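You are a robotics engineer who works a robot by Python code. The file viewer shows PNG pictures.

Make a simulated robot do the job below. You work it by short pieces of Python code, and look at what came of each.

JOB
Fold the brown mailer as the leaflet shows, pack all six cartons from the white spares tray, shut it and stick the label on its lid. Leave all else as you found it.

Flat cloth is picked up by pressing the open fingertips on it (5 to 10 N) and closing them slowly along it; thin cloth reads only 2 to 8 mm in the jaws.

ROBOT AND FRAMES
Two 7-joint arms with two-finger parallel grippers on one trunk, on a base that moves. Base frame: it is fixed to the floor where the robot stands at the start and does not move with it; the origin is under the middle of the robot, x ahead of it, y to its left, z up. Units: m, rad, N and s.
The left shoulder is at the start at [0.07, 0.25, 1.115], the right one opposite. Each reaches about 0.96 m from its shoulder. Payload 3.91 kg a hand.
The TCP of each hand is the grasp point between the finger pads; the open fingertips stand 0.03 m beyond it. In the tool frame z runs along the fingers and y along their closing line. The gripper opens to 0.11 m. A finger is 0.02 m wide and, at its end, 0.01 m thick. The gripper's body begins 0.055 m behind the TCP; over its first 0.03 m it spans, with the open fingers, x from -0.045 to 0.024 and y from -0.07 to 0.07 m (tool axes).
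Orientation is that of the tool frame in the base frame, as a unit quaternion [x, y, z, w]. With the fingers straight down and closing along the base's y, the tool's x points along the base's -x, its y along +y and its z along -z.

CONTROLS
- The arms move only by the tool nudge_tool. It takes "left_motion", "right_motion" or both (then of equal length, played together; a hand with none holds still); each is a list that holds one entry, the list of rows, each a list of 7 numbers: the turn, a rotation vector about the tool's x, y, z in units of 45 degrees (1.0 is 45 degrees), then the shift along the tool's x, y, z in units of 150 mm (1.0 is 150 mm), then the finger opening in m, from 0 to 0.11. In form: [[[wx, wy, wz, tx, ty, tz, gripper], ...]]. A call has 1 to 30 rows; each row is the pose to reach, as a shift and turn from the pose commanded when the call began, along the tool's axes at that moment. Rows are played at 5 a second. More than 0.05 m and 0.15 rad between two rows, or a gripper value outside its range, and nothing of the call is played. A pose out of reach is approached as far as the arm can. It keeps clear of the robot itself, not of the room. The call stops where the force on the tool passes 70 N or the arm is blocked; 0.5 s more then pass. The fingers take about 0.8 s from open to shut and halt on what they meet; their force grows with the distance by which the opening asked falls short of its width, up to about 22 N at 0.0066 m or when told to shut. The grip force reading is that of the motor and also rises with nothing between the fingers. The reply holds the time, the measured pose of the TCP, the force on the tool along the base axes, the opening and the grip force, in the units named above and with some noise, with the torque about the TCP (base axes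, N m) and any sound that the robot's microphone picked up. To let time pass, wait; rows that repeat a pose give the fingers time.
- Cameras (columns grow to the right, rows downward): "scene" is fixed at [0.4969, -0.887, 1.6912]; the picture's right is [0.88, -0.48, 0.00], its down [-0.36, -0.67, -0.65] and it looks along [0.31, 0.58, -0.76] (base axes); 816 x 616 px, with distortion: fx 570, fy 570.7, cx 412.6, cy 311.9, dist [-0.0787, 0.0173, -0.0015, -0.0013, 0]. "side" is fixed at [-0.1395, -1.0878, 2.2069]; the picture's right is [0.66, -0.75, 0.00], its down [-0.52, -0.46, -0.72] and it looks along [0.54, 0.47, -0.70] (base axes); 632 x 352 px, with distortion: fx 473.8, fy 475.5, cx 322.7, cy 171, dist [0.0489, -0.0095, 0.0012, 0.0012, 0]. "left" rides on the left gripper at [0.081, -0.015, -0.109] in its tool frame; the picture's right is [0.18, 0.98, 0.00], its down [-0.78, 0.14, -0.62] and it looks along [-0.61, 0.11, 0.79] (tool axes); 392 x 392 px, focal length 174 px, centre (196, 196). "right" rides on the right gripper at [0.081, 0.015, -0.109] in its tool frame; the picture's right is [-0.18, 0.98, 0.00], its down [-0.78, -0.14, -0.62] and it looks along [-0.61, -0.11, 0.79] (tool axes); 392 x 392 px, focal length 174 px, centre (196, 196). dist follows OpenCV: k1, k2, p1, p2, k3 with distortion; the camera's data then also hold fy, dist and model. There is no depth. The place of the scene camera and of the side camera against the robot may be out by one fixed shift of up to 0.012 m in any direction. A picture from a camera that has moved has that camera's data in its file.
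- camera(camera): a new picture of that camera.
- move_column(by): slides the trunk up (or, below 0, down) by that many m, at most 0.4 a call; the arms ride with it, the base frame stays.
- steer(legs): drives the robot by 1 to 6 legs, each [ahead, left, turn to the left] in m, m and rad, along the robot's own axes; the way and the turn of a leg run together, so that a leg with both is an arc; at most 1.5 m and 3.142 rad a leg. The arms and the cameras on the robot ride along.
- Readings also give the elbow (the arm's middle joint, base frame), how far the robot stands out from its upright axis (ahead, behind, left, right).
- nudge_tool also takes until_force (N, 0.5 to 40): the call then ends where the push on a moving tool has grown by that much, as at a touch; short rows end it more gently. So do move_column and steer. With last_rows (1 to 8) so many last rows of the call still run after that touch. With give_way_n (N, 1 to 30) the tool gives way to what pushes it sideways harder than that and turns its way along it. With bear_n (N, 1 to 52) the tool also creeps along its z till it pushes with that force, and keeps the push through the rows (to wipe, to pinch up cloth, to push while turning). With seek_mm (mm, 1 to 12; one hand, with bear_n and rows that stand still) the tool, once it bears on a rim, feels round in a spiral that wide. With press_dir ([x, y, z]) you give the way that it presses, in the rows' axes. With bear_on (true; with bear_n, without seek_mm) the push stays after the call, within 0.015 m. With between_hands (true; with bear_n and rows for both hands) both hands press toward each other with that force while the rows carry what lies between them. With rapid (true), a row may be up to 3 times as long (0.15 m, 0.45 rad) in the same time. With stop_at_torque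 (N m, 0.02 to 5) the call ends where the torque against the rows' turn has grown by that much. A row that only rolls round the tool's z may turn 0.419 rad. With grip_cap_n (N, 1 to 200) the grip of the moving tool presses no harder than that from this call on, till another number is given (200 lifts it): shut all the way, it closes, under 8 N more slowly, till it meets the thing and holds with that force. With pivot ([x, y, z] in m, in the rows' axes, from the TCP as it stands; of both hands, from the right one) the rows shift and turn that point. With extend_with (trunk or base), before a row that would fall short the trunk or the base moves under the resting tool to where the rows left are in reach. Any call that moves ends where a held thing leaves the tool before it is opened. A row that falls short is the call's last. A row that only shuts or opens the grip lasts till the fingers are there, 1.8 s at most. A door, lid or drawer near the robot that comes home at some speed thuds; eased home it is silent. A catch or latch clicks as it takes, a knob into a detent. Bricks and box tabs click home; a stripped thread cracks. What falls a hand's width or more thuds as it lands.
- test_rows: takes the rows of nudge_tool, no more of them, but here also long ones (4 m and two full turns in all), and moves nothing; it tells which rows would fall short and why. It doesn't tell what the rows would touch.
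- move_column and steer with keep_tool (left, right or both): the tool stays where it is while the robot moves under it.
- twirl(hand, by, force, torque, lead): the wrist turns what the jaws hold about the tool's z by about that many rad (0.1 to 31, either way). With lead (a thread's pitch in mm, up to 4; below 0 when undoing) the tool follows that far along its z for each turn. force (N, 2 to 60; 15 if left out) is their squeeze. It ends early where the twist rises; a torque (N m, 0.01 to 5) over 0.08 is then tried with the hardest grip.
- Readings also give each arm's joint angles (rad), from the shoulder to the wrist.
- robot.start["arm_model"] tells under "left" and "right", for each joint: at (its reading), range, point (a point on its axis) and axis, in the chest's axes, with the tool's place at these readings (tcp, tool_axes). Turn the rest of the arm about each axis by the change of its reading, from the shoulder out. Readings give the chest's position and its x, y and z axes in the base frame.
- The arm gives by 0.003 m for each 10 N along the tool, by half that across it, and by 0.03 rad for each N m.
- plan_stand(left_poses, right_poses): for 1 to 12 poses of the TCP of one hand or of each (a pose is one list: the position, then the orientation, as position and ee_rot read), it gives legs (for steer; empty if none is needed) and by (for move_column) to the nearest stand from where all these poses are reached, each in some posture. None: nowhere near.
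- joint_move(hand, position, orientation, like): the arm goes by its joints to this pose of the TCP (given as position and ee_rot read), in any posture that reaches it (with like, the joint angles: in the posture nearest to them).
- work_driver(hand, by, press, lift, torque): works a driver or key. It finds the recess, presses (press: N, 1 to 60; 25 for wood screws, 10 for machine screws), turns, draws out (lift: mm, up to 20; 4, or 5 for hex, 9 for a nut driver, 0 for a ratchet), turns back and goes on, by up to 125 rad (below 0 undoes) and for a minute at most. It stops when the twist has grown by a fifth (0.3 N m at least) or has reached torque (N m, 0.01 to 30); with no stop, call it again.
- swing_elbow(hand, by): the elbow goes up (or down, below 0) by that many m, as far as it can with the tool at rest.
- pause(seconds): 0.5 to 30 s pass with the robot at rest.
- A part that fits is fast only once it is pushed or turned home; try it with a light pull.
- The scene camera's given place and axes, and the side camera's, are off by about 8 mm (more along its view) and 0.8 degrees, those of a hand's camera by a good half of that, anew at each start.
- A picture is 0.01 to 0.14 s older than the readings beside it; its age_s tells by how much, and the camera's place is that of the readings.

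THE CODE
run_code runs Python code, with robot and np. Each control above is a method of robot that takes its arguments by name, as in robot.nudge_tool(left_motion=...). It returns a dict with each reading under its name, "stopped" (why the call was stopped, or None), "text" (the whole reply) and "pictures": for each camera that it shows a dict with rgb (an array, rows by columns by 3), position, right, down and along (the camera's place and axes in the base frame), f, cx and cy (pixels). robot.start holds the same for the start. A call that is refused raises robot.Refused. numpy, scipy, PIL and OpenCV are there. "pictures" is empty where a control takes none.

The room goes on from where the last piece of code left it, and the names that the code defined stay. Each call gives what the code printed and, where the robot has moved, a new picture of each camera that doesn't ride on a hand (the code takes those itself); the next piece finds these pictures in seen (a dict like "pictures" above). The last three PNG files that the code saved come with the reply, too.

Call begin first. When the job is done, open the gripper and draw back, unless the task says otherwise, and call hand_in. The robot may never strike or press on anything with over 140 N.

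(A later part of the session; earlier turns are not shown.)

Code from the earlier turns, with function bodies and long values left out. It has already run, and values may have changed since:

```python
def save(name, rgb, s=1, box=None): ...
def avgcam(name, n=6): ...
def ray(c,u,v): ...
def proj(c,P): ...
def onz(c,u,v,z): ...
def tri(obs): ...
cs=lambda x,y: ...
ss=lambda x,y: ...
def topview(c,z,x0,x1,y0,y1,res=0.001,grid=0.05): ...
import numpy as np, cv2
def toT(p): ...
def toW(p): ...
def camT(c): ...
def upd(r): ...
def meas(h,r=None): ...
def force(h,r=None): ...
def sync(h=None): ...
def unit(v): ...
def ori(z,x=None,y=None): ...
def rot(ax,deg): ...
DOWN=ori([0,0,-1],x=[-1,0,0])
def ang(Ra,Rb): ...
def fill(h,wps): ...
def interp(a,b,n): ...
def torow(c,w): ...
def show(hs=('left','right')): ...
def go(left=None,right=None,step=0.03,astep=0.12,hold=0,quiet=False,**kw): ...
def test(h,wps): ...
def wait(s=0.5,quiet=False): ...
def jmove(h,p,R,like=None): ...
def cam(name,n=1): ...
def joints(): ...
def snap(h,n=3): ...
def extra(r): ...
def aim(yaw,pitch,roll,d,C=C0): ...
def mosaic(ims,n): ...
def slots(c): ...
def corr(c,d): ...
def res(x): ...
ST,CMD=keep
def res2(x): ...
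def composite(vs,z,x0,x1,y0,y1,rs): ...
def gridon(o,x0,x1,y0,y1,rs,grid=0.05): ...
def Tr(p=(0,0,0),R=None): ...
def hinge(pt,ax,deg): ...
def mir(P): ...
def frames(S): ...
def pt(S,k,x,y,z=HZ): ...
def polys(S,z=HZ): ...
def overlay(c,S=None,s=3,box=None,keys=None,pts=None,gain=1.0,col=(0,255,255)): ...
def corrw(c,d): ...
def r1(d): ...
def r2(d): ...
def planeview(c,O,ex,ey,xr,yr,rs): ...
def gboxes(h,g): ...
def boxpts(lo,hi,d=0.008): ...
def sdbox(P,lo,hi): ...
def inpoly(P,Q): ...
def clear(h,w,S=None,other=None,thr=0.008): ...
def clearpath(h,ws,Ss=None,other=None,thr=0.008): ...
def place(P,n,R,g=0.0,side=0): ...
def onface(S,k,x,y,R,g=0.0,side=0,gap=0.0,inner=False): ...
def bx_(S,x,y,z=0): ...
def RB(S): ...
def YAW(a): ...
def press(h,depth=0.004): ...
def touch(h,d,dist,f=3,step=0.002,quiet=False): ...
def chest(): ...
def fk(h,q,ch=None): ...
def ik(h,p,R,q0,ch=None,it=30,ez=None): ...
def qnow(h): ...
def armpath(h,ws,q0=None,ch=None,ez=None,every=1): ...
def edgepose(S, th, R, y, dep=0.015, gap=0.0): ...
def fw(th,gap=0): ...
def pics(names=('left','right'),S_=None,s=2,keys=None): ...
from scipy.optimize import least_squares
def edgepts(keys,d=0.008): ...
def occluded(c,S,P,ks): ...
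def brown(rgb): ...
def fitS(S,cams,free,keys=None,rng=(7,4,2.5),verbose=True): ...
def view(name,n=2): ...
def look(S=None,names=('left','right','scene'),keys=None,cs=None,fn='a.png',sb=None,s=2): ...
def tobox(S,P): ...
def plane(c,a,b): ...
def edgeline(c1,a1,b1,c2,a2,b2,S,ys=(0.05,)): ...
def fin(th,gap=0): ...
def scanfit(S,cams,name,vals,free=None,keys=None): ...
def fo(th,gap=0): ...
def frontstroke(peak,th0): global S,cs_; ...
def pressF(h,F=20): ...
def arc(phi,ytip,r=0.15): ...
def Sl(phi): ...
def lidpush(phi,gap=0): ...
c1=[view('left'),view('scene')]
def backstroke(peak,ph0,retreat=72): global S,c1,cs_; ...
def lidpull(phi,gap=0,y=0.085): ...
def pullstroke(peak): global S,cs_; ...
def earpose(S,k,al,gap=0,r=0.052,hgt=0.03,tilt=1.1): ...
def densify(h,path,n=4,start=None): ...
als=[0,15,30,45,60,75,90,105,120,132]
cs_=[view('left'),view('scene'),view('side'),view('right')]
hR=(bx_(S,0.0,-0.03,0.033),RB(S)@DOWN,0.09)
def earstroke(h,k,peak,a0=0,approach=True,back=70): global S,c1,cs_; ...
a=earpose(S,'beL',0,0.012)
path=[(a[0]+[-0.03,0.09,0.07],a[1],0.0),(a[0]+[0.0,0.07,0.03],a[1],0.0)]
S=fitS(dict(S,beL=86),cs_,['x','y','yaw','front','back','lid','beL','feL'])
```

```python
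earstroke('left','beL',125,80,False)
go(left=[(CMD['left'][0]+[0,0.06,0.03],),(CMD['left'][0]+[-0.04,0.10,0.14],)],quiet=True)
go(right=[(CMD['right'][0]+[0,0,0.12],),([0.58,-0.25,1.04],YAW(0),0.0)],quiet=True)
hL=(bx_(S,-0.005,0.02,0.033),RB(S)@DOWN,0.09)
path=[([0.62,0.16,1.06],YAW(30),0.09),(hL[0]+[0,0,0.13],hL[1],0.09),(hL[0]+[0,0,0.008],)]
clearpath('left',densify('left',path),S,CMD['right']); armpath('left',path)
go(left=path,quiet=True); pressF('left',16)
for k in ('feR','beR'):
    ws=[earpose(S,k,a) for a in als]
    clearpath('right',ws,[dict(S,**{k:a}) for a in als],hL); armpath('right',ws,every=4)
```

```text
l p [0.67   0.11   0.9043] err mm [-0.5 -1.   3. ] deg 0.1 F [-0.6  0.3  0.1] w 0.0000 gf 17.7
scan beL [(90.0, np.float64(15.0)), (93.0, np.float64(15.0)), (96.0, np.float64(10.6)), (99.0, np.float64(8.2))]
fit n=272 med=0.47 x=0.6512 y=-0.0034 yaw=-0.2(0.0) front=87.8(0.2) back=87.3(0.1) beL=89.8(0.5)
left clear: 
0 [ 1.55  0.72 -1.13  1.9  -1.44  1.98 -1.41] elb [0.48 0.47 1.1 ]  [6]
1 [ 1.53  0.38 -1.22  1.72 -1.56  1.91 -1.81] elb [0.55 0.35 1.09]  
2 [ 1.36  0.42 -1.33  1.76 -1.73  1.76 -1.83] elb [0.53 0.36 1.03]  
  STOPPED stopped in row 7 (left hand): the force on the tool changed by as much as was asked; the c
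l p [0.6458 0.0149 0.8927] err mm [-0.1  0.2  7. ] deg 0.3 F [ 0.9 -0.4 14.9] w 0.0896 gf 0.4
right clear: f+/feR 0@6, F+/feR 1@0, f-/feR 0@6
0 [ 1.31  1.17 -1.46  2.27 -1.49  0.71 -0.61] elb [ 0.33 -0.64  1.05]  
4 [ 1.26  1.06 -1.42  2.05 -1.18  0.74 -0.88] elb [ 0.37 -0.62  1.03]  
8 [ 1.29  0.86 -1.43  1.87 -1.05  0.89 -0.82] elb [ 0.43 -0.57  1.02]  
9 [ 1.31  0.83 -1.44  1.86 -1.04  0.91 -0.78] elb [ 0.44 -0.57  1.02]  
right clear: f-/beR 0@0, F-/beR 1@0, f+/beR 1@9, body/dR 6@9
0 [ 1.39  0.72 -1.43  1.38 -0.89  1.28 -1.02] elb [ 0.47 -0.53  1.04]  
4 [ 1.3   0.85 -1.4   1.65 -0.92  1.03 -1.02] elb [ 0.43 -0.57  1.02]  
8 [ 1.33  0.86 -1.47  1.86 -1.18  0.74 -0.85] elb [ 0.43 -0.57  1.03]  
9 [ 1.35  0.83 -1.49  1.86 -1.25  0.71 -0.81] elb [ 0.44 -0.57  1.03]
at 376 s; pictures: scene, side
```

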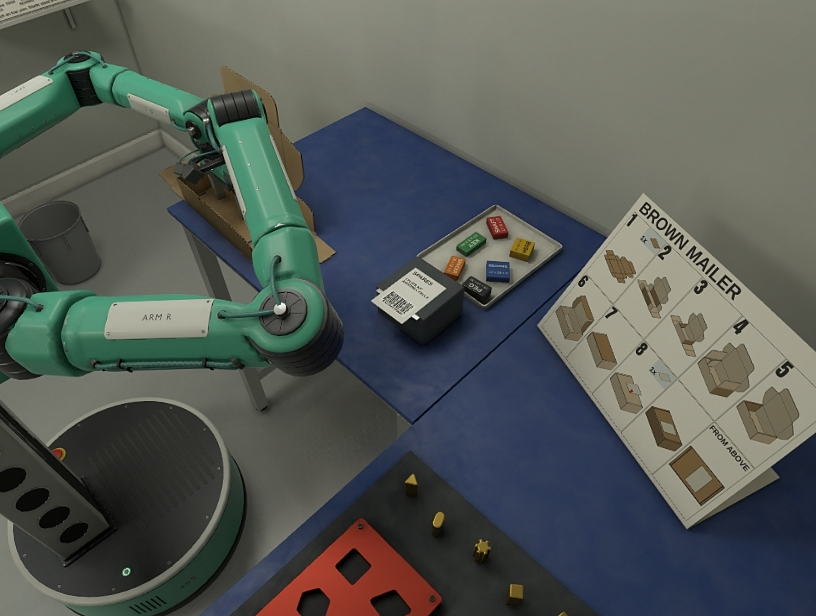

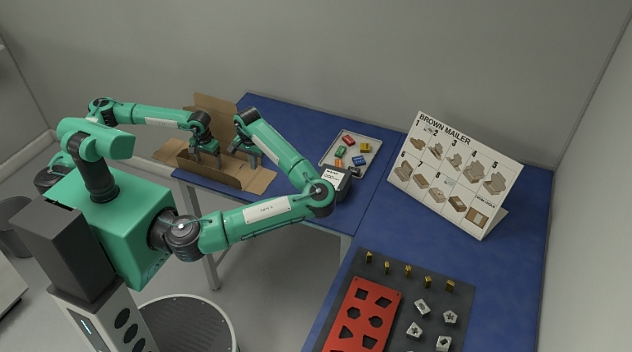

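```python
go(left=[(CMD['left'][0]+[0,0,0.015],)],quiet=True)
r=upd(robot.move_column(by=0.07,keep_tool='both')); print(extra(r)); sync()
go(left=[(hL[0]+[0,0,0.006],hL[1],0.09)],quiet=True); pressF('left',16)
cs_=[view('left'),view('scene'),view('side'),view('right')]
S=fitS(S,cs_,['x','y','yaw','back','front'])
earstroke('right','feR',125); joints()
look(S,cs=cs_[:2]);
```

```text
[]
  STOPPED stopped in row 6 (left hand): the force on the tool changed by as much as was asked; the c
l p [0.6472 0.0175 0.8929] err mm [-0.4  0.3  8.4] deg 0.4 F [-2.   2.2 17.2] w 0.0893 gf 0.0
fit n=432 med=0.27 x=0.6520 y=-0.0007 yaw=-0.0(0.0) back=87.4(0.1) front=87.2(0.1)
right clear: 
r p [ 0.6317 -0.1121  0.9022] err mm [-0.4  1.8 -0.2] deg 0.3 F [-0.1 -1.7 -0.1] w 0.0000 gf 15.7
scan feR [(87.0, np.float64(13.5)), (84.0, np.float64(11.7)), (90.0, np.float64(9.8)), (81.0, np.float64(8.8))]
fit n=248 med=0.34 x=0.6523 y=-0.0008 yaw=0.2(0.1) front=86.7(0.2) back=87.5(0.1) feR=86.4(0.5)
l q [1.449, 0.436, -1.637, 1.751, -1.702, 1.475, -1.817] elbow [0.536 0.372 1.122]
r q [1.11, 0.993, -1.422, 1.965, -1.201, 0.695, -0.99] elbow [ 0.376 -0.609  1.068]
chest [ 0.101 -0.03   1.168] base [ 0.092 -0.025] head -0.2
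at 395 s; pictures: scene, side, a.png
```

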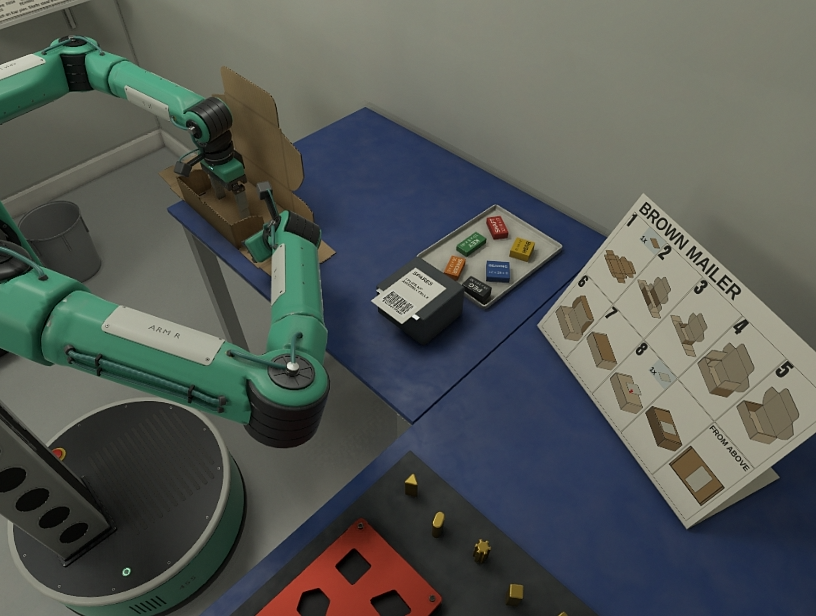

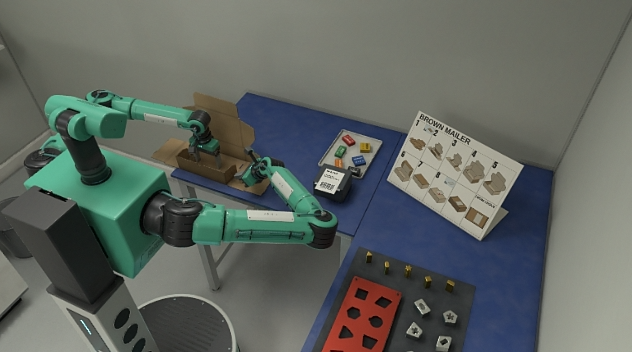

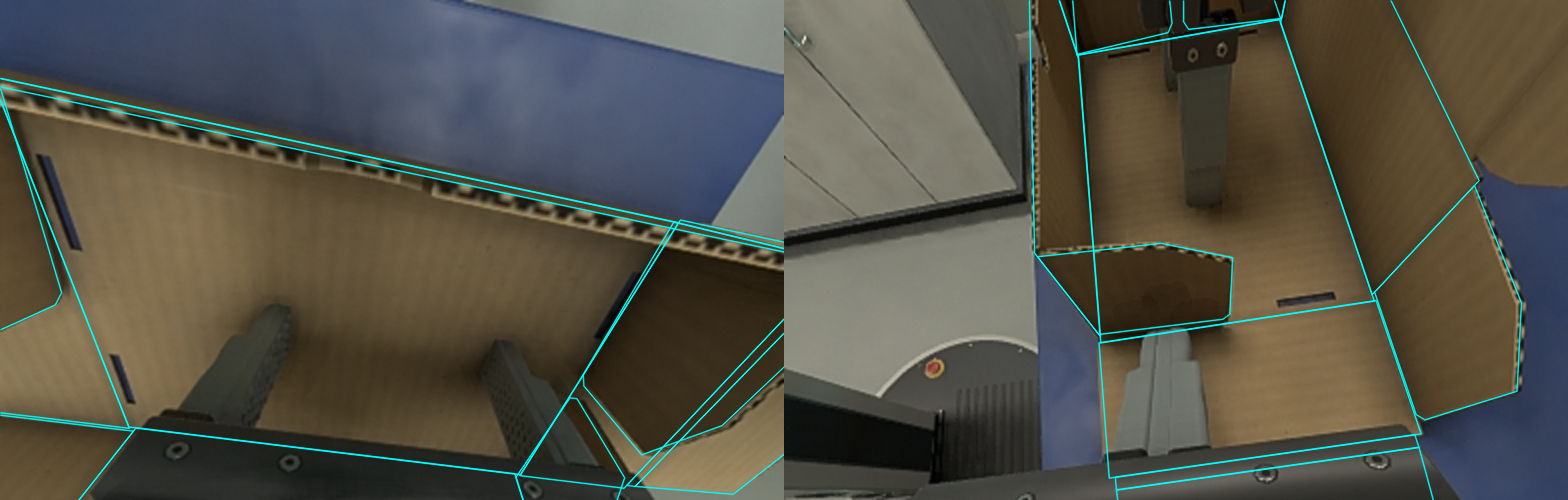

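```python
earstroke('right','feR',128.5,80,False)
go(right=[(CMD['right'][0]+[0,-0.06,0.03],),(CMD['right'][0]+[0,-0.07,0.10],)],quiet=True)
a=earpose(S,'beR',0,0.012)
path=[(a[0]+[-0.03,-0.07,0.09],a[1],0.0),(a[0]+[0.0,-0.06,0.04],a[1],0.0),a]
clearpath('right',densify('right',path),S,CMD['left']); go(right=path[:2],quiet=True); joints()
go(right=[a],quiet=True); joints()
earstroke('right','beR',127,0,False)
look(S,cs=cs_[:2]);
```

```text
r p [ 0.6307 -0.1096  0.902 ] err mm [-0.2  1.8 -0.6] deg 0.4 F [ 0.7 -0.5  0.4] w 0.0000 gf 15.8
scan feR [(93.0, np.float64(12.7)), (96.0, np.float64(11.8)), (90.0, np.float64(11.7)), (99.0, np.float64(10.2))]
fit n=244 med=0.34 x=0.6521 y=-0.0013 yaw=0.1(0.1) front=85.4(0.1) back=87.5(0.1) feR=89.5(0.8)
right clear: 
l q [1.452, 0.438, -1.635, 1.754, -1.7, 1.478, -1.813] elbow [0.535 0.372 1.122]
r q [1.312, 0.761, -1.361, 1.292, -0.915, 1.367, -1.133] elbow [ 0.459 -0.544  1.094]
chest [ 0.1   -0.031  1.167] base [ 0.092 -0.025] head -0.2
l q [1.452, 0.438, -1.634, 1.754, -1.698, 1.478, -1.813] elbow [0.535 0.372 1.122]
r q [1.278, 0.667, -1.405, 1.286, -0.942, 1.26, -1.112] elbow [ 0.479 -0.512  1.074]
chest [ 0.1   -0.031  1.166] base [ 0.092 -0.025] head -0.2
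r p [ 0.6705 -0.1101  0.9029] err mm [-2.3  2.9  0.8] deg 0.1 F [-0.5 -0.9  0.3] w 0.0000 gf 16.3
scan beR [(87.0, np.float64(14.1)), (84.0, np.float64(12.9)), (90.0, np.float64(10.6)), (93.0, np.float64(8.7))]
fit n=283 med=0.35 x=0.6519 y=-0.0002 yaw=-0.0(0.0) front=85.6(0.1) back=88.9(0.1) beR=86.3(0.5)
at 412 s; pictures: scene, side, a.png
```

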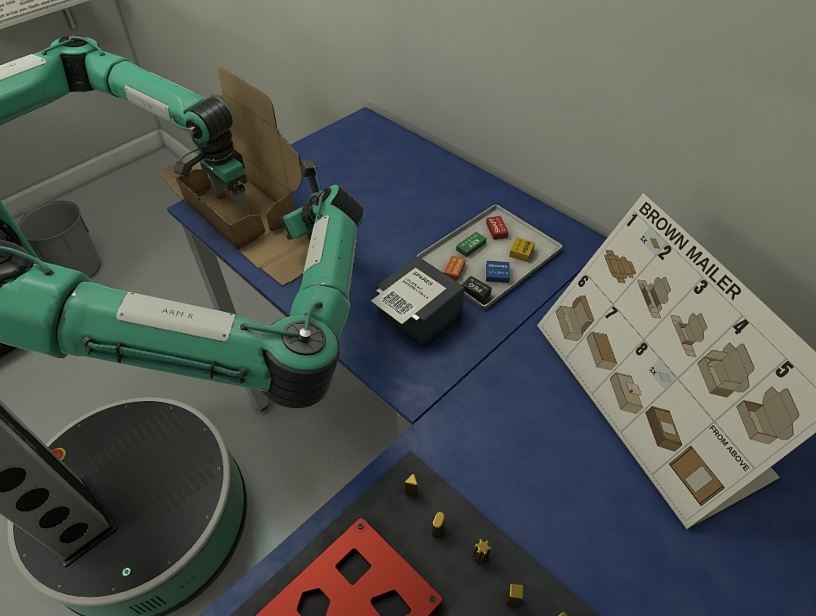

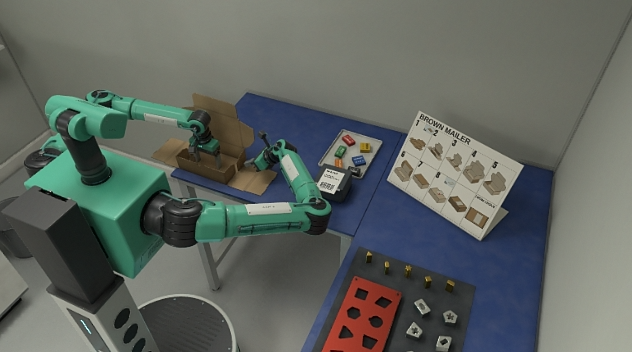

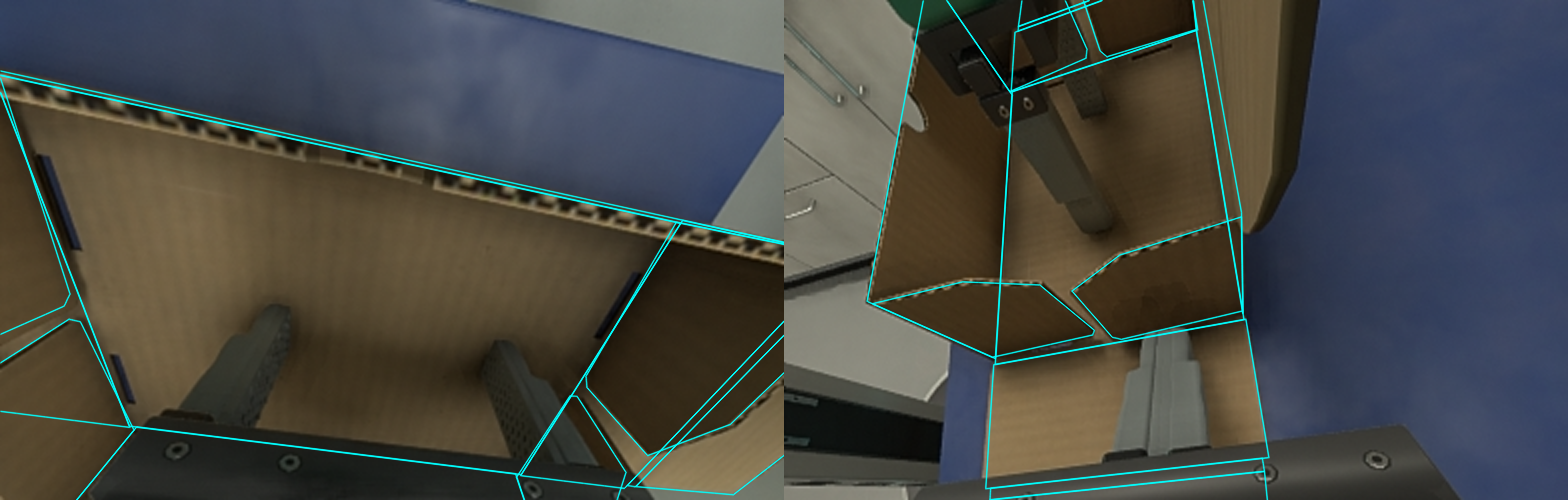

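```python
earstroke('right','beR',131,80,False)
go(right=[(CMD['right'][0]+[0,-0.05,0.03],),(CMD['right'][0]+[-0.05,-0.08,0.14],)],quiet=True)
go(left=[(CMD['left'][0]+[0,0,0.13],),([0.60,0.24,1.05],YAW(20),0.06)],quiet=True); wait(0.5,True)
cs_=[view('left'),view('scene'),view('side'),view('right')]
S=fitS(S,cs_,['x','y','yaw','back','front','feL','feR','beL','beR','oL','oR','lid'])
def sideS(S,sd,o,b): return dict(S,**{'o'+sd:o,'s'+sd:b/2,'i'+sd:b/2})
def sideR(S,sd,t):
    sg=1 if sd=='L' else -1
    return RB(S)@rot([1,0,0],-sg*t)@DOWN
def sidepose(S,sd,o,b,t,w=0.06,rho=0.05,gap=0,x=0.0):
    sg=1 if sd=='L' else -1
    return onface(sideS(S,sd,o,b),'i'+sd,x,sg*(0.194+rho),sideR(S,sd,t),w,side=-sg,gap=gap)
for t in (90,75,60):
    armpath('left',[sidepose(S,'L',0,0,t)])
look(S,cs=[cs_[1],cs_[3]]);
```

```text
r p [ 0.6742 -0.1073  0.9018] err mm [0.5 1.5 0.8] deg 0.2 F [-0.  -1.   0.5] w 0.0000 gf 16.9
scan beR [(93.0, np.float64(17.4)), (96.0, np.float64(15.0)), (90.0, np.float64(12.6)), (99.0, np.float64(9.2))]
fit n=286 med=0.39 x=0.6516 y=0.0010 yaw=-0.1(0.0) front=85.8(0.1) back=87.2(0.1) beR=92.4(0.7)
fit n=779 med=0.25 x=0.6529 y=-0.0003 yaw=-0.2(0.0) back=87.6(0.3) front=87.4(0.3) feL=89.8(0.7) feR=90.4(0.8) beL=89.9(0.5) beR=92.2(0.8) oL=-0.1(0.2) oR=0.8(0.4) lid=-0.8(0.5)
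0 [ 0.73  0.97 -1.21  1.27 -0.21  1.31 -3.62] elb [0.34 0.54 0.99]  [7]
0 [ 0.84  1.07 -1.27  1.39 -0.41  1.17 -3.48] elb [0.33 0.56 1.03]  [7]
0 [ 0.96  1.13 -1.35  1.52 -0.67  1.07 -3.26] elb [0.33 0.57 1.06]  [7]
at 424 s; pictures: scene, side, a.png
```

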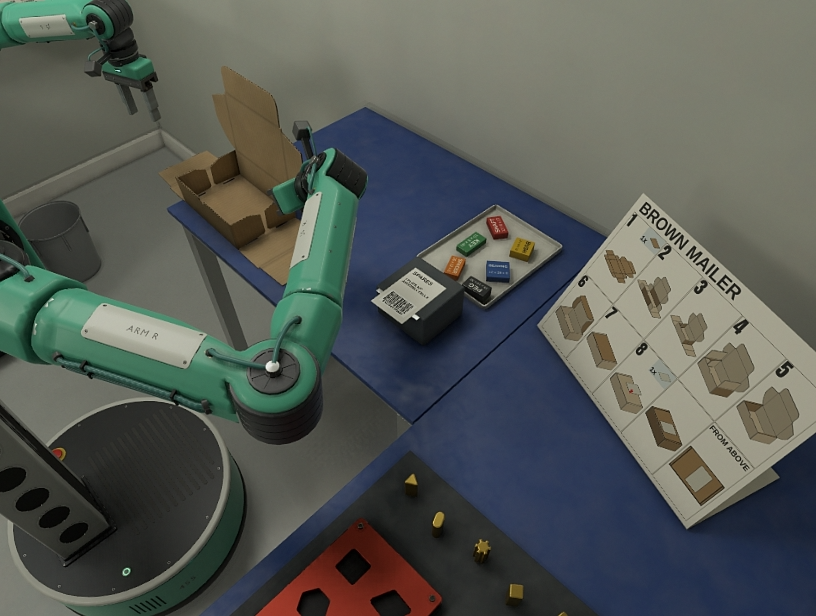

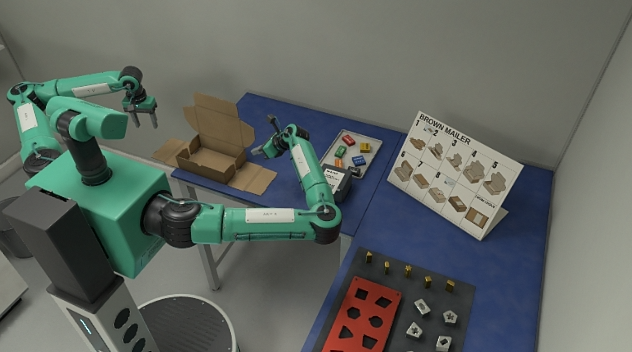

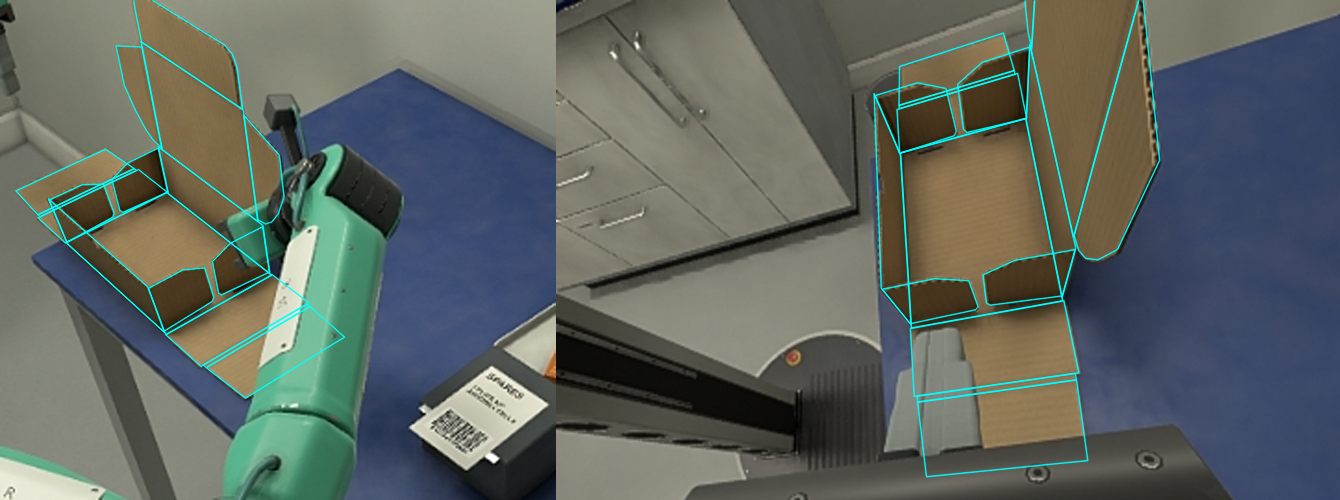

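```python
S.update(oL=0,oR=0,lid=-0.5)
def upR(S,sd,t):
    sg=1 if sd=='L' else -1
    return RB(S)@rot([1,0,0],-sg*t)@YAW(90*sg)
def liftpose(S,sd,o,b,t,rho=0.035,gap=0,x=0.0):
    sg=1 if sd=='L' else -1
    return onface(sideS(S,sd,o,b),'i'+sd,x,sg*(0.194+rho),upR(S,sd,t),0.0,gap=gap)
hR=(bx_(S,-0.005,-0.05,0.033),RB(S)@DOWN,0.05)
seq=[(0,0,97),(8,6,95),(20,12,92),(35,16,90),(50,16,88),(65,16,85),(80,16,80),(90,20,75)]
ws=[liftpose(S,'L',*a) for a in seq]
a=liftpose(S,'L',0,0,97,gap=0.015)
pre=[([0.64,0.38,1.0],upR(S,'L',50),0.0),(a[0]+[0,0.08,0.02],upR(S,'L',90)),(a[0]+[0,0.07,0],a[1]),a]
clearpath('left',densify('left',pre),S,hR); clearpath('left',ws,[sideS(S,'L',*a[:2]) for a in seq],hR); armpath('left',pre+ws,every=3)
path=[([0.60,-0.2,1.05],YAW(-30),0.05),(hR[0]+[0,0,0.13],hR[1],0.05),(hR[0]+[0,0,0.008],)]
clearpath('right',densify('right',path),S,CMD['left'])
go(left=pre[:1],quiet=True)
go(right=path,quiet=True); pressF('right',20)
go(left=pre[1:],quiet=True)
go(left=ws[:4],step=0.008,hold=3); c1=view('left')
go(left=ws[4:7],step=0.008,hold=3); show(['right'])
cs_=[view('left'),view('right'),view('scene')]
look(sideS(S,'L',80,16),cs=cs_[:2]); look(None,cs=[c1,cs_[2]],fn='b.png');
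```

```text
left clear: 
left clear: f+/iL -0@0, f-/iL -0@0, F+/iL 2@0, F-/iL 2@0
0 [ 1.37  1.34 -1.44  1.61 -0.75  1.33 -1.45] elb [0.28 0.6  1.15]  
3 [ 0.85  0.96 -1.43  1.27  0.02  1.34 -2.18] elb [0.35 0.54 1.01]  
6 [ 0.96  1.07 -1.43  1.46 -0.04  1.2  -2.05] elb [0.34 0.56 1.05]  
9 [ 1.12  1.09 -1.46  1.68 -0.16  0.96 -1.84] elb [0.35 0.56 1.08]  
11 [ 1.3   1.04 -1.56  1.8  -0.37  0.78 -1.58] elb [0.38 0.55 1.11]  
right clear: 
  STOPPED stopped in row 6 (right hand): the force on the tool changed by as much as was asked; the 
r p [ 0.6487 -0.0481  0.8933] err mm [-0.  -0.1  8.9] deg 0.3 F [-2.7 -3.4 21.7] w 0.0503 gf 0.4
l p [0.6519 0.2335 0.9229] err mm [-1.9  1.3 -0.2] deg 0.2 F [ 0.3  0.3 -1.3] w 0.0000 gf 15.2
l p [0.654  0.159  0.9729] err mm [ 0.5  2.1 -1.1] deg 0.2 F [-0.5  1.2  0. ] w 0.0000 gf 15.3
r p [ 0.6487 -0.048   0.8933] err mm [0.  0.  8.9] deg 0.3 F [-2.8 -4.  21.2] w 0.0503 gf 0.1
at 447 s; pictures: scene, side, a.png, b.png
```

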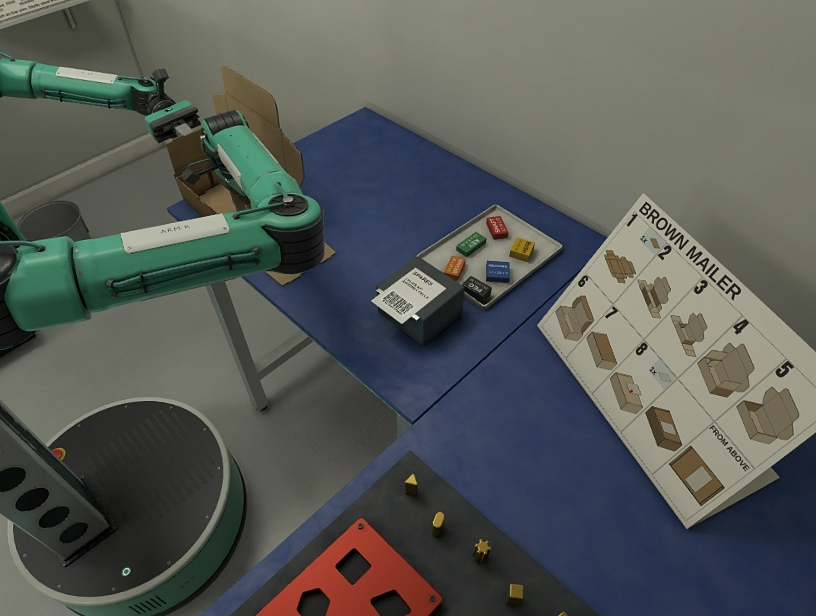

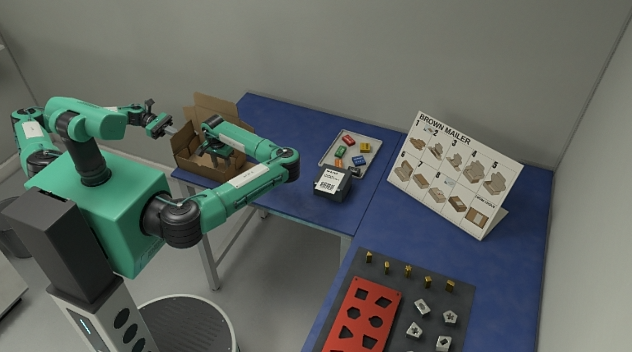

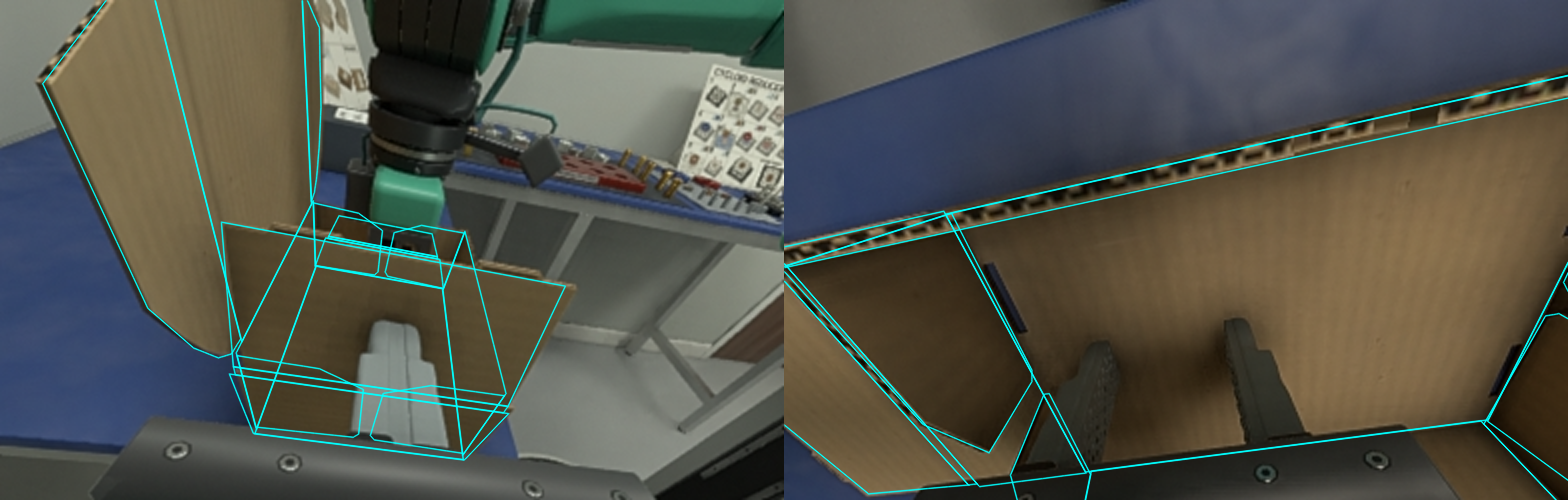

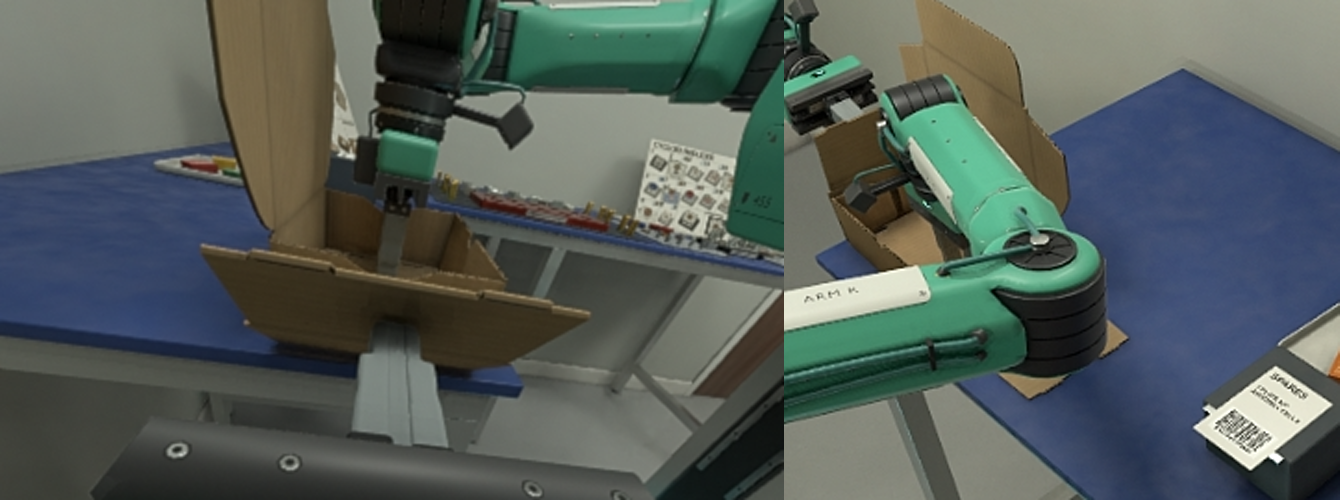

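```python
seq=[(90,20,75,0.04),(90,35,70,0.045),(90,50,65,0.045),(90,65,60,0.045),(90,80,55,0.045),(90,95,50,0.045),(90,110,42,0.045)]
ws=[liftpose(S,'L',*a) for a in seq]
clearpath('left',ws,[sideS(S,'L',*a[:2]) for a in seq],CMD['right']); clearpath('right',[CMD['right']]*len(seq),[sideS(S,'L',*a[:2]) for a in seq])
for w in ws[:5]: go(left=[w],step=0.006,hold=3)
cs_=[view('left'),view('scene'),view('side')]
look(sideS(S,'L',90,80),cs=cs_[:2],keys=['oL','sL','iL','front','back']);
```

```text
left clear: f+/iL -0@6, f-/iL -0@6
right clear: f+/floor -5@0, f-/floor -5@0, f+/table -6@0, f-/table -6@0
l p [0.653  0.1308 0.991 ] err mm [-0.4  0.6 -0. ] deg 0.2 F [0.2 2.  0.6] w 0.0000 gf 15.7
l p [0.6532 0.1157 0.9966] err mm [-0.2  1.6 -0. ] deg 0.3 F [-0.4  2.2  0.3] w 0.0000 gf 15.9
l p [0.652  0.1026 0.992 ] err mm [-1.3 -0.   1.2] deg 0.3 F [1.2 1.7 2.3] w 0.0000 gf 15.1
l p [0.6529 0.0938 0.9838] err mm [-0.4  0.6  1.2] deg 0.2 F [0.1 1.5 2.1] w 0.0000 gf 15.3
l p [0.6529 0.087  0.9728] err mm [-0.4  0.4  0. ] deg 0.2 F [-0.3  0.6  1.8] w 0.0000 gf 15.1
at 454 s; pictures: scene, side, a.png
```

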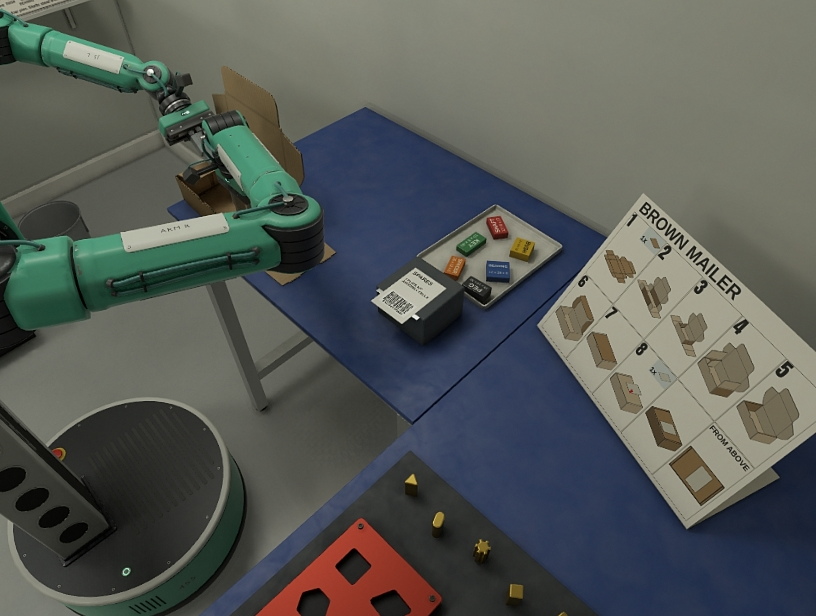

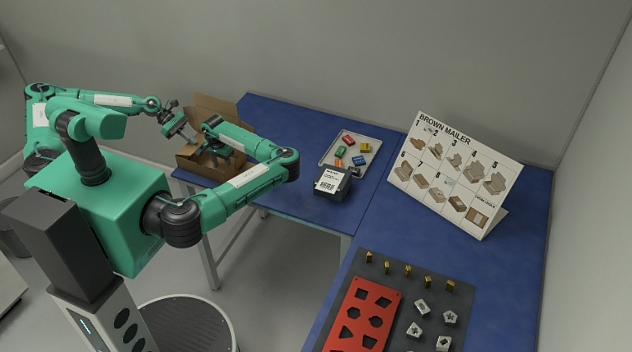

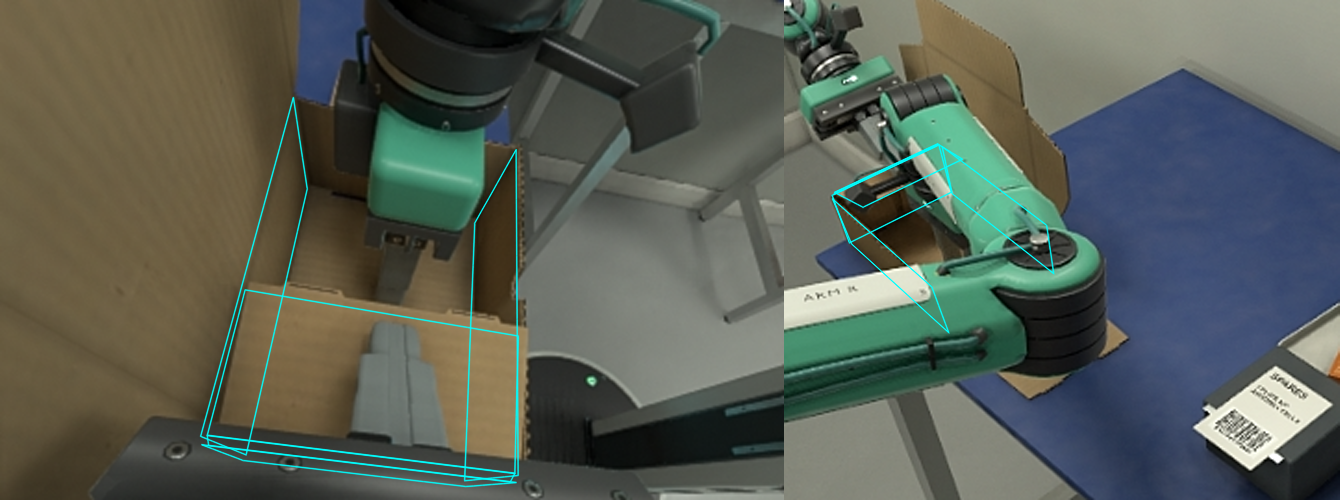

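```python
for w in ws[5:]: go(left=[w],step=0.006,hold=3)
c1=view('left')
back=ws[5::-1]+[liftpose(S,'L',75,16,75,0.04),liftpose(S,'L',55,16,80,0.04),liftpose(S,'L',35,16,80,0.04)]
go(left=back,step=0.012,hold=2)
go(left=[(bx_(S,-0.16,0.22,0.16),RB(S)@ori([1,-0.5,-0.9],x=[0,0,1]))]) if False else None
cs_=[view('left'),view('scene'),view('side'),view('right')]
S1=fitS(S,cs_,['x','y','yaw'],keys=['front','feR','beR','oR','iR','lid','tuck','dL','dR'])
look(None,cs=[c1,cs_[0],cs_[1],cs_[2]]);
```

```text
l p [0.6515 0.0845 0.9634] err mm [-1.7  1.7  1.3] deg 0.3 F [0.1 0.1 2.1] w 0.0000 gf 15.2
l p [0.6524 0.0797 0.9505] err mm [-0.8 -0.9 -1.4] deg 0.4 F [ 0.2 -0.4  1.7] w 0.0000 gf 15.2
l p [0.6534 0.2364 0.9312] err mm [-0.5 -0.2 -1.2] deg 0.1 F [0.3 0.3 0.2] w 0.0000 gf 16.1
fit n=343 med=0.39 x=0.6532 y=-0.0007 yaw=-0.4(0.1)
at 461 s; pictures: scene, side, a.png
```

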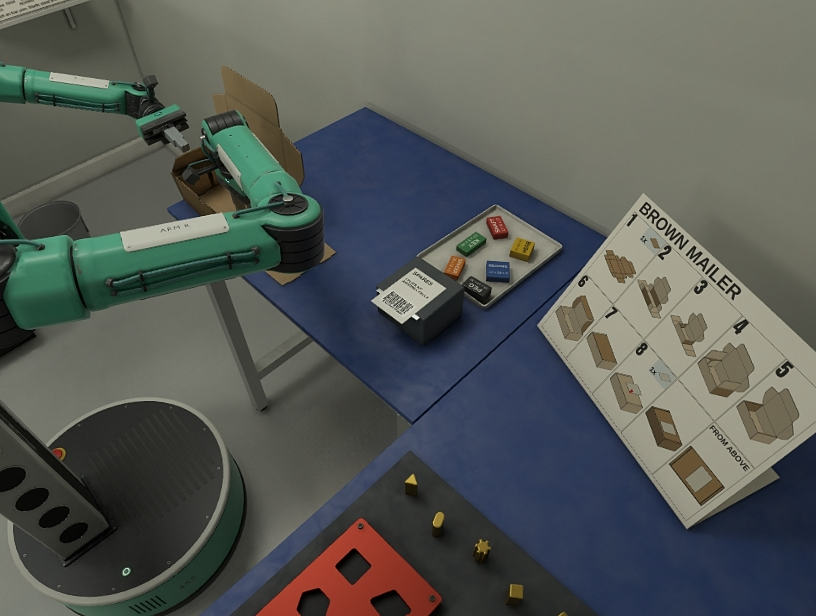

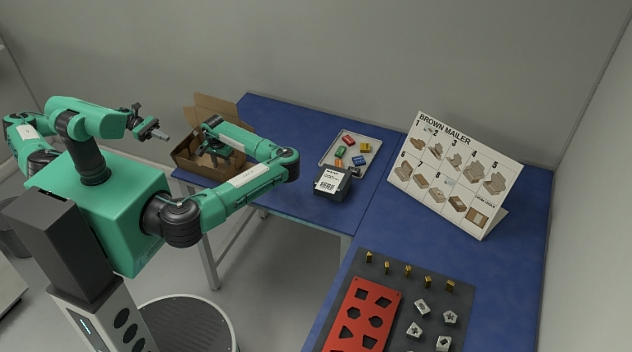

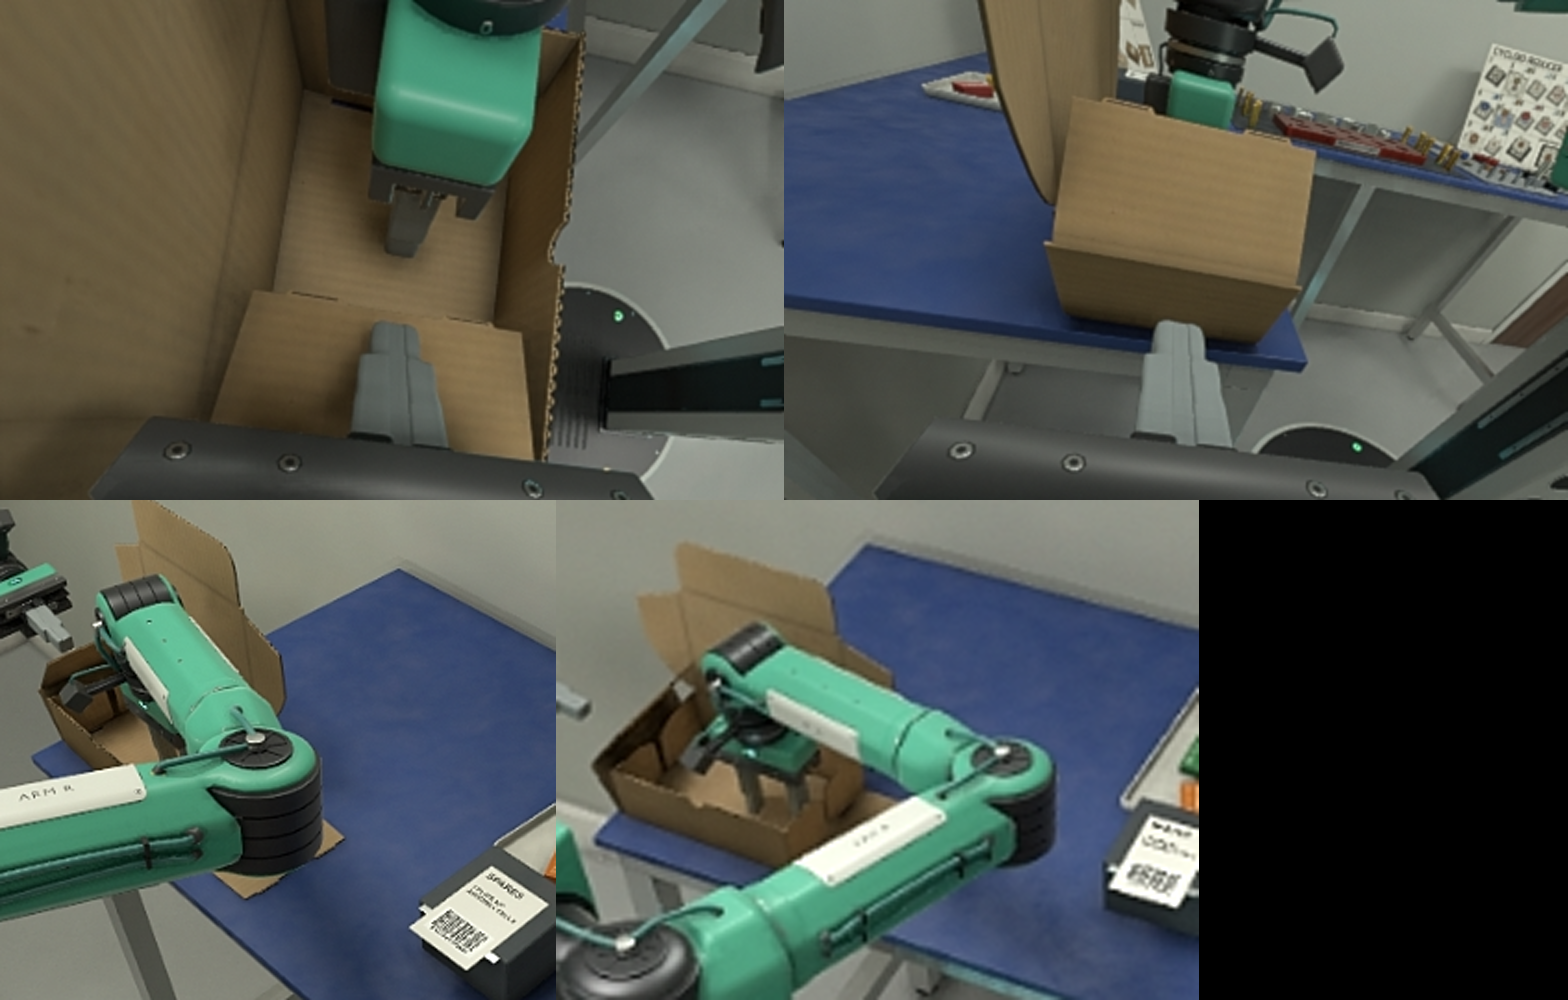

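```python
S.update(x=S1['x'],y=S1['y'],yaw=S1['yaw'])
def fitside(S,sd,picks):
    def rs(x):
        S1=sideS(S,sd,x[0],x[1]); return np.concatenate([proj(c,pt(S1,k,a,b))-np.array([u,v]) for c,k,a,b,u,v in picks])
    s=least_squares(rs,[55,60]); print(s.x,np.round(s.fun,1)); return sideS(S,sd,*s.x)
c=cs_[0]
S2=fitside(S,'L',[(c,'oL',0.075,0.188,(1046-784)/2,243/2),(c,'oL',-0.075,0.188,(1300-784)/2,288/2),(c,'iL',0.068,0.263,(1072-784)/2,97/2),(c,'iL',-0.068,0.263,(1316-784)/2,150/2)])
S=S2
def pinchpose(S,sd,psi,rho=0.052,t=0,extra=0.0,x=0.0):
    # inner fingertip's pad-side edge on the inner panel, outer pad on the outer wall
    sg=1 if sd=='L' else -1; S1=sideS(S,sd,90,180-psi); R=sideR(S,sd,t)
    P=pt(S1,'i'+sd,x,sg*(0.194+rho),0.0); Pb=tobox(S,P)
    w=(0.1175+extra-sg*Pb[1])/np.cos(np.radians(t))
    return (P-R@np.array([0,-sg*w/2,0.03]),R,max(w,0))
seq=[(57,67,30),(70,67,28),(82,70,25),(90,76,20),(90,88,14)]
ws=[sidepose(S,'L',o,b,t,0.062,0.045) for o,b,t in seq]
Ss=[sideS(S,'L',o,b) for o,b,t in seq]
for psi,t in ((80,9),(68,4),(55,0),(42,0),(30,0),(20,0),(10,0),(3,0)):
    ws.append(pinchpose(S,'L',psi,0.052,t,0.001)); Ss.append(sideS(S,'L',90,180-psi))
for w,S_ in zip(ws,Ss):
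    print(np.round(tobox(S,w[0]),4),round(w[2],4),{k:round(v*1e3,1) for k,v in clear('left',w,S_,CMD['right']).items()})
armpath('left',ws,every=4);
```

```text
[69.5961 61.1109] [-2.2 -1.1 -1.2  0.  -1.4 -0.8 -1.   0.8]
[0.     0.1817 0.1115] 0.062 {'f-/iL': np.float64(0.0)}
[0.     0.1576 0.114 ] 0.062 {'f-/iL': np.float64(0.0)}
[0.     0.1312 0.112 ] 0.062 {'f-/iL': np.float64(0.2)}
[0.     0.1099 0.1078] 0.062 {'f-/iL': np.float64(0.1)}
[0.     0.1042 0.1025] 0.062 {'f-/iL': np.float64(-0.0)}
[0.     0.0939 0.0948] 0.0593 {'f+/feL': np.float64(4.8), 'f+/beL': np.float64(4.8), 'f+/oL': np.float64(1.1), 'f+/sL': np.float64(3.0), 'f-/iL': np.float64(0.9)}
[0.     0.0925 0.0867] 0.0564 {'f+/feL': np.float64(4.6), 'f+/beL': np.float64(4.7), 'f+/oL': np.float64(1.1), 'F+/oL': np.float64(6.1), 'f+/sL': np.float64(2.3), 'F+/sL': np.float64(6.1), 'f+/iL': np.float64(7.5), 'f-/iL': np.float64(1.0)}
[0.     0.0929 0.0777] 0.0513 {'f+/feL': np.float64(4.6), 'f+/beL': np.float64(4.7), 'f+/oL': np.float64(1.0), 'F+/oL': np.float64(1.0), 'f+/sL': np.float64(1.1), 'F+/sL': np.float64(1.0), 'f+/iL': np.float64(7.1), 'f-/iL': np.float64(1.0), 'F+/iL': np.float64(6.3)}
[0.     0.0965 0.068 ] 0.044 {'f+/feL': np.float64(4.6), 'F+/feL': np.float64(5.2), 'f+/beL': np.float64(4.7), 'F+/beL': np.float64(5.5), 'f+/oL': np.float64(1.0), 'F+/oL': np.float64(1.0), 'F+/sL': np.float64(1.0), 'f-/iL': np.float64(1.0), 'F+/iL': np.float64(6.6)}
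[0.     0.1007 0.0608] 0.0356 {'f+/feL': np.float64(4.6), 'F+/feL': np.float64(4.6), 'f+/beL': np.float64(4.7), 'F+/beL': np.float64(4.7), 'f+/oL': np.float64(1.0), 'F+/oL': np.float64(1.0), 'F+/sL': np.float64(1.0), 'f-/iL': np.float64(0.8), 'F+/iL': np.float64(6.8)}
[0.     0.1047 0.0562] 0.0276 {'f+/feL': np.float64(4.6), 'F+/feL': np.float64(4.6), 'f+/beL': np.float64(4.7), 'F+/beL': np.float64(4.7), 'f+/oL': np.float64(1.0), 'F+/oL': np.float64(1.0), 'F+/sL': np.float64(1.0), 'f-/iL': np.float64(0.6), 'F+/iL': np.float64(6.9)}
[0.     0.109  0.0531] 0.019 {'f+/feL': np.float64(4.6), 'F+/feL': np.float64(4.6), 'f+/beL': np.float64(4.7), 'F+/beL': np.float64(4.7), 'f+/oL': np.float64(1.0), 'F+/oL': np.float64(1.0), 'F+/sL': np.float64(1.0), 'f-/iL': np.float64(0.3), 'F+/iL': np.float64(7.0), 'F-/iL': np.float64(4.7)}
[0.     0.1121 0.0518] 0.0127 {'f+/feL': np.float64(4.6), 'f-/feL': np.float64(5.1), 'F+/feL': np.float64(4.6), 'F-/feL': np.float64(5.1), 'f+/beL': np.float64(4.7), 'f-/beL': np.float64(5.0), 'F+/beL': np.float64(4.7), 'F-/beL': np.float64(5.0), 'f+/oL': np.float64(1.0), 'F+/oL': np.float64(1.0), 'F+/sL': np.float64(1.0), 'F-/sL': np.float64(2.7), 'f-/iL': np.float64(0.1), 'F+/iL': np.float64(7.0), 'F-/iL': np.float64(1.4)}
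0 [ 1.5   1.   -1.56  1.86 -1.26  1.15 -2.36] elb [0.4  0.55 1.15]  
4 [ 1.6   0.74 -1.66  1.86 -1.45  1.28 -2.04] elb [0.48 0.47 1.17]  
8 [ 1.63  0.6  -1.77  1.82 -1.56  1.4  -1.94] elb [0.51 0.43 1.18]  
12 [ 1.61  0.63 -1.79  1.82 -1.59  1.38 -1.96] elb [0.5  0.44 1.17]
at 461 s; pictures: none, as the robot has not moved
```

```python
def rollplan(S,sd,o0,b0):
    seq=[(o0,b0,30),((o0+90)/2,b0+2,27),(90,b0+6,24),(90,78,20),(90,90,14)]
    ws=[sidepose(S,sd,o,b,t,0.07,0.045) for o,b,t in seq]; Ss=[sideS(S,sd,o,b) for o,b,t in seq]
    for psi,t,e in ((80,9,0.006),(68,4,0.002),(55,0,0.001),(42,0,0.001),(30,0,0.0005),(20,0,0.0005),(10,0,0.0),(3,0,0)):
        ws.append(pinchpose(S,sd,psi,0.052,t,e)); Ss.append(sideS(S,sd,90,180-psi))
    return ws,Ss
ws,Ss=rollplan(S,'L',70,61)
a=sidepose(S,'L',70,61,30,0.07,0.045,gap=0.02)
pre=[(bx_(S,0,0.27,0.15),upR(S,'L',50),0.0),(a[0]+[0,0.03,0.04],a[1],0.07),a]
clearpath('left',densify('left',pre,6),S,CMD['right']); armpath('left',pre)
go(left=pre,quiet=True,grip_cap_n=200)
go(left=ws[:5],step=0.006,hold=3); c1=view('left')
for w in ws[5:10]: go(left=[w],step=0.004,hold=3)
show(['right'])
cs_=[view('left'),view('scene'),view('side')]
look(None,cs=[c1,cs_[0]]);
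```

```text
left clear: 
0 [ 1.55  1.21 -1.63  1.74 -0.77  1.12 -1.27] elb [0.33 0.59 1.16]  
1 [ 1.59  1.05 -1.53  1.85 -1.17  1.26 -2.39] elb [0.38 0.56 1.17]  
2 [ 1.54  1.   -1.56  1.86 -1.23  1.17 -2.35] elb [0.4  0.54 1.16]  
l p [0.6522 0.1076 0.9587] err mm [-1.7  0.3 -1.2] deg 0.2 F [0.7 0.3 1.1] w 0.0700 gf 0.1
l p [0.6514 0.0951 0.9541] err mm [-2.4 -0.6 -0.3] deg 0.2 F [0.1 0.1 1.3] w 0.0641 gf 0.0
l p [0.6522 0.0923 0.946 ] err mm [-1.6 -0.  -0.7] deg 0.5 F [-0.8 -0.3  1. ] w 0.0574 gf 0.1
l p [0.6525 0.0908 0.9362] err mm [-1.3 -1.4 -1.5] deg 0.3 F [ 0.  -0.6  1.7] w 0.0519 gf 1.4
l p [0.6542 0.0947 0.9274] err mm [ 0.4 -1.1 -0.6] deg 0.3 F [-0.1 -0.9  1.4] w 0.0447 gf 1.0
  STOPPED stopped in row 5 (left hand): the held thing left the tool; the commanded pose is now the 
l p [0.6544 0.0992 0.921 ] err mm [0. 0. 0.] deg 0.0 F [-0.9 -0.8  3.8] w 0.0354 gf 1.4
r p [ 0.649  -0.0466  0.8935] err mm [0.3 1.4 9.1] deg 0.4 F [ 0.7  0.7 21.1] w 0.0500 gf 0.0
at 478 s; pictures: scene, side, a.png
```

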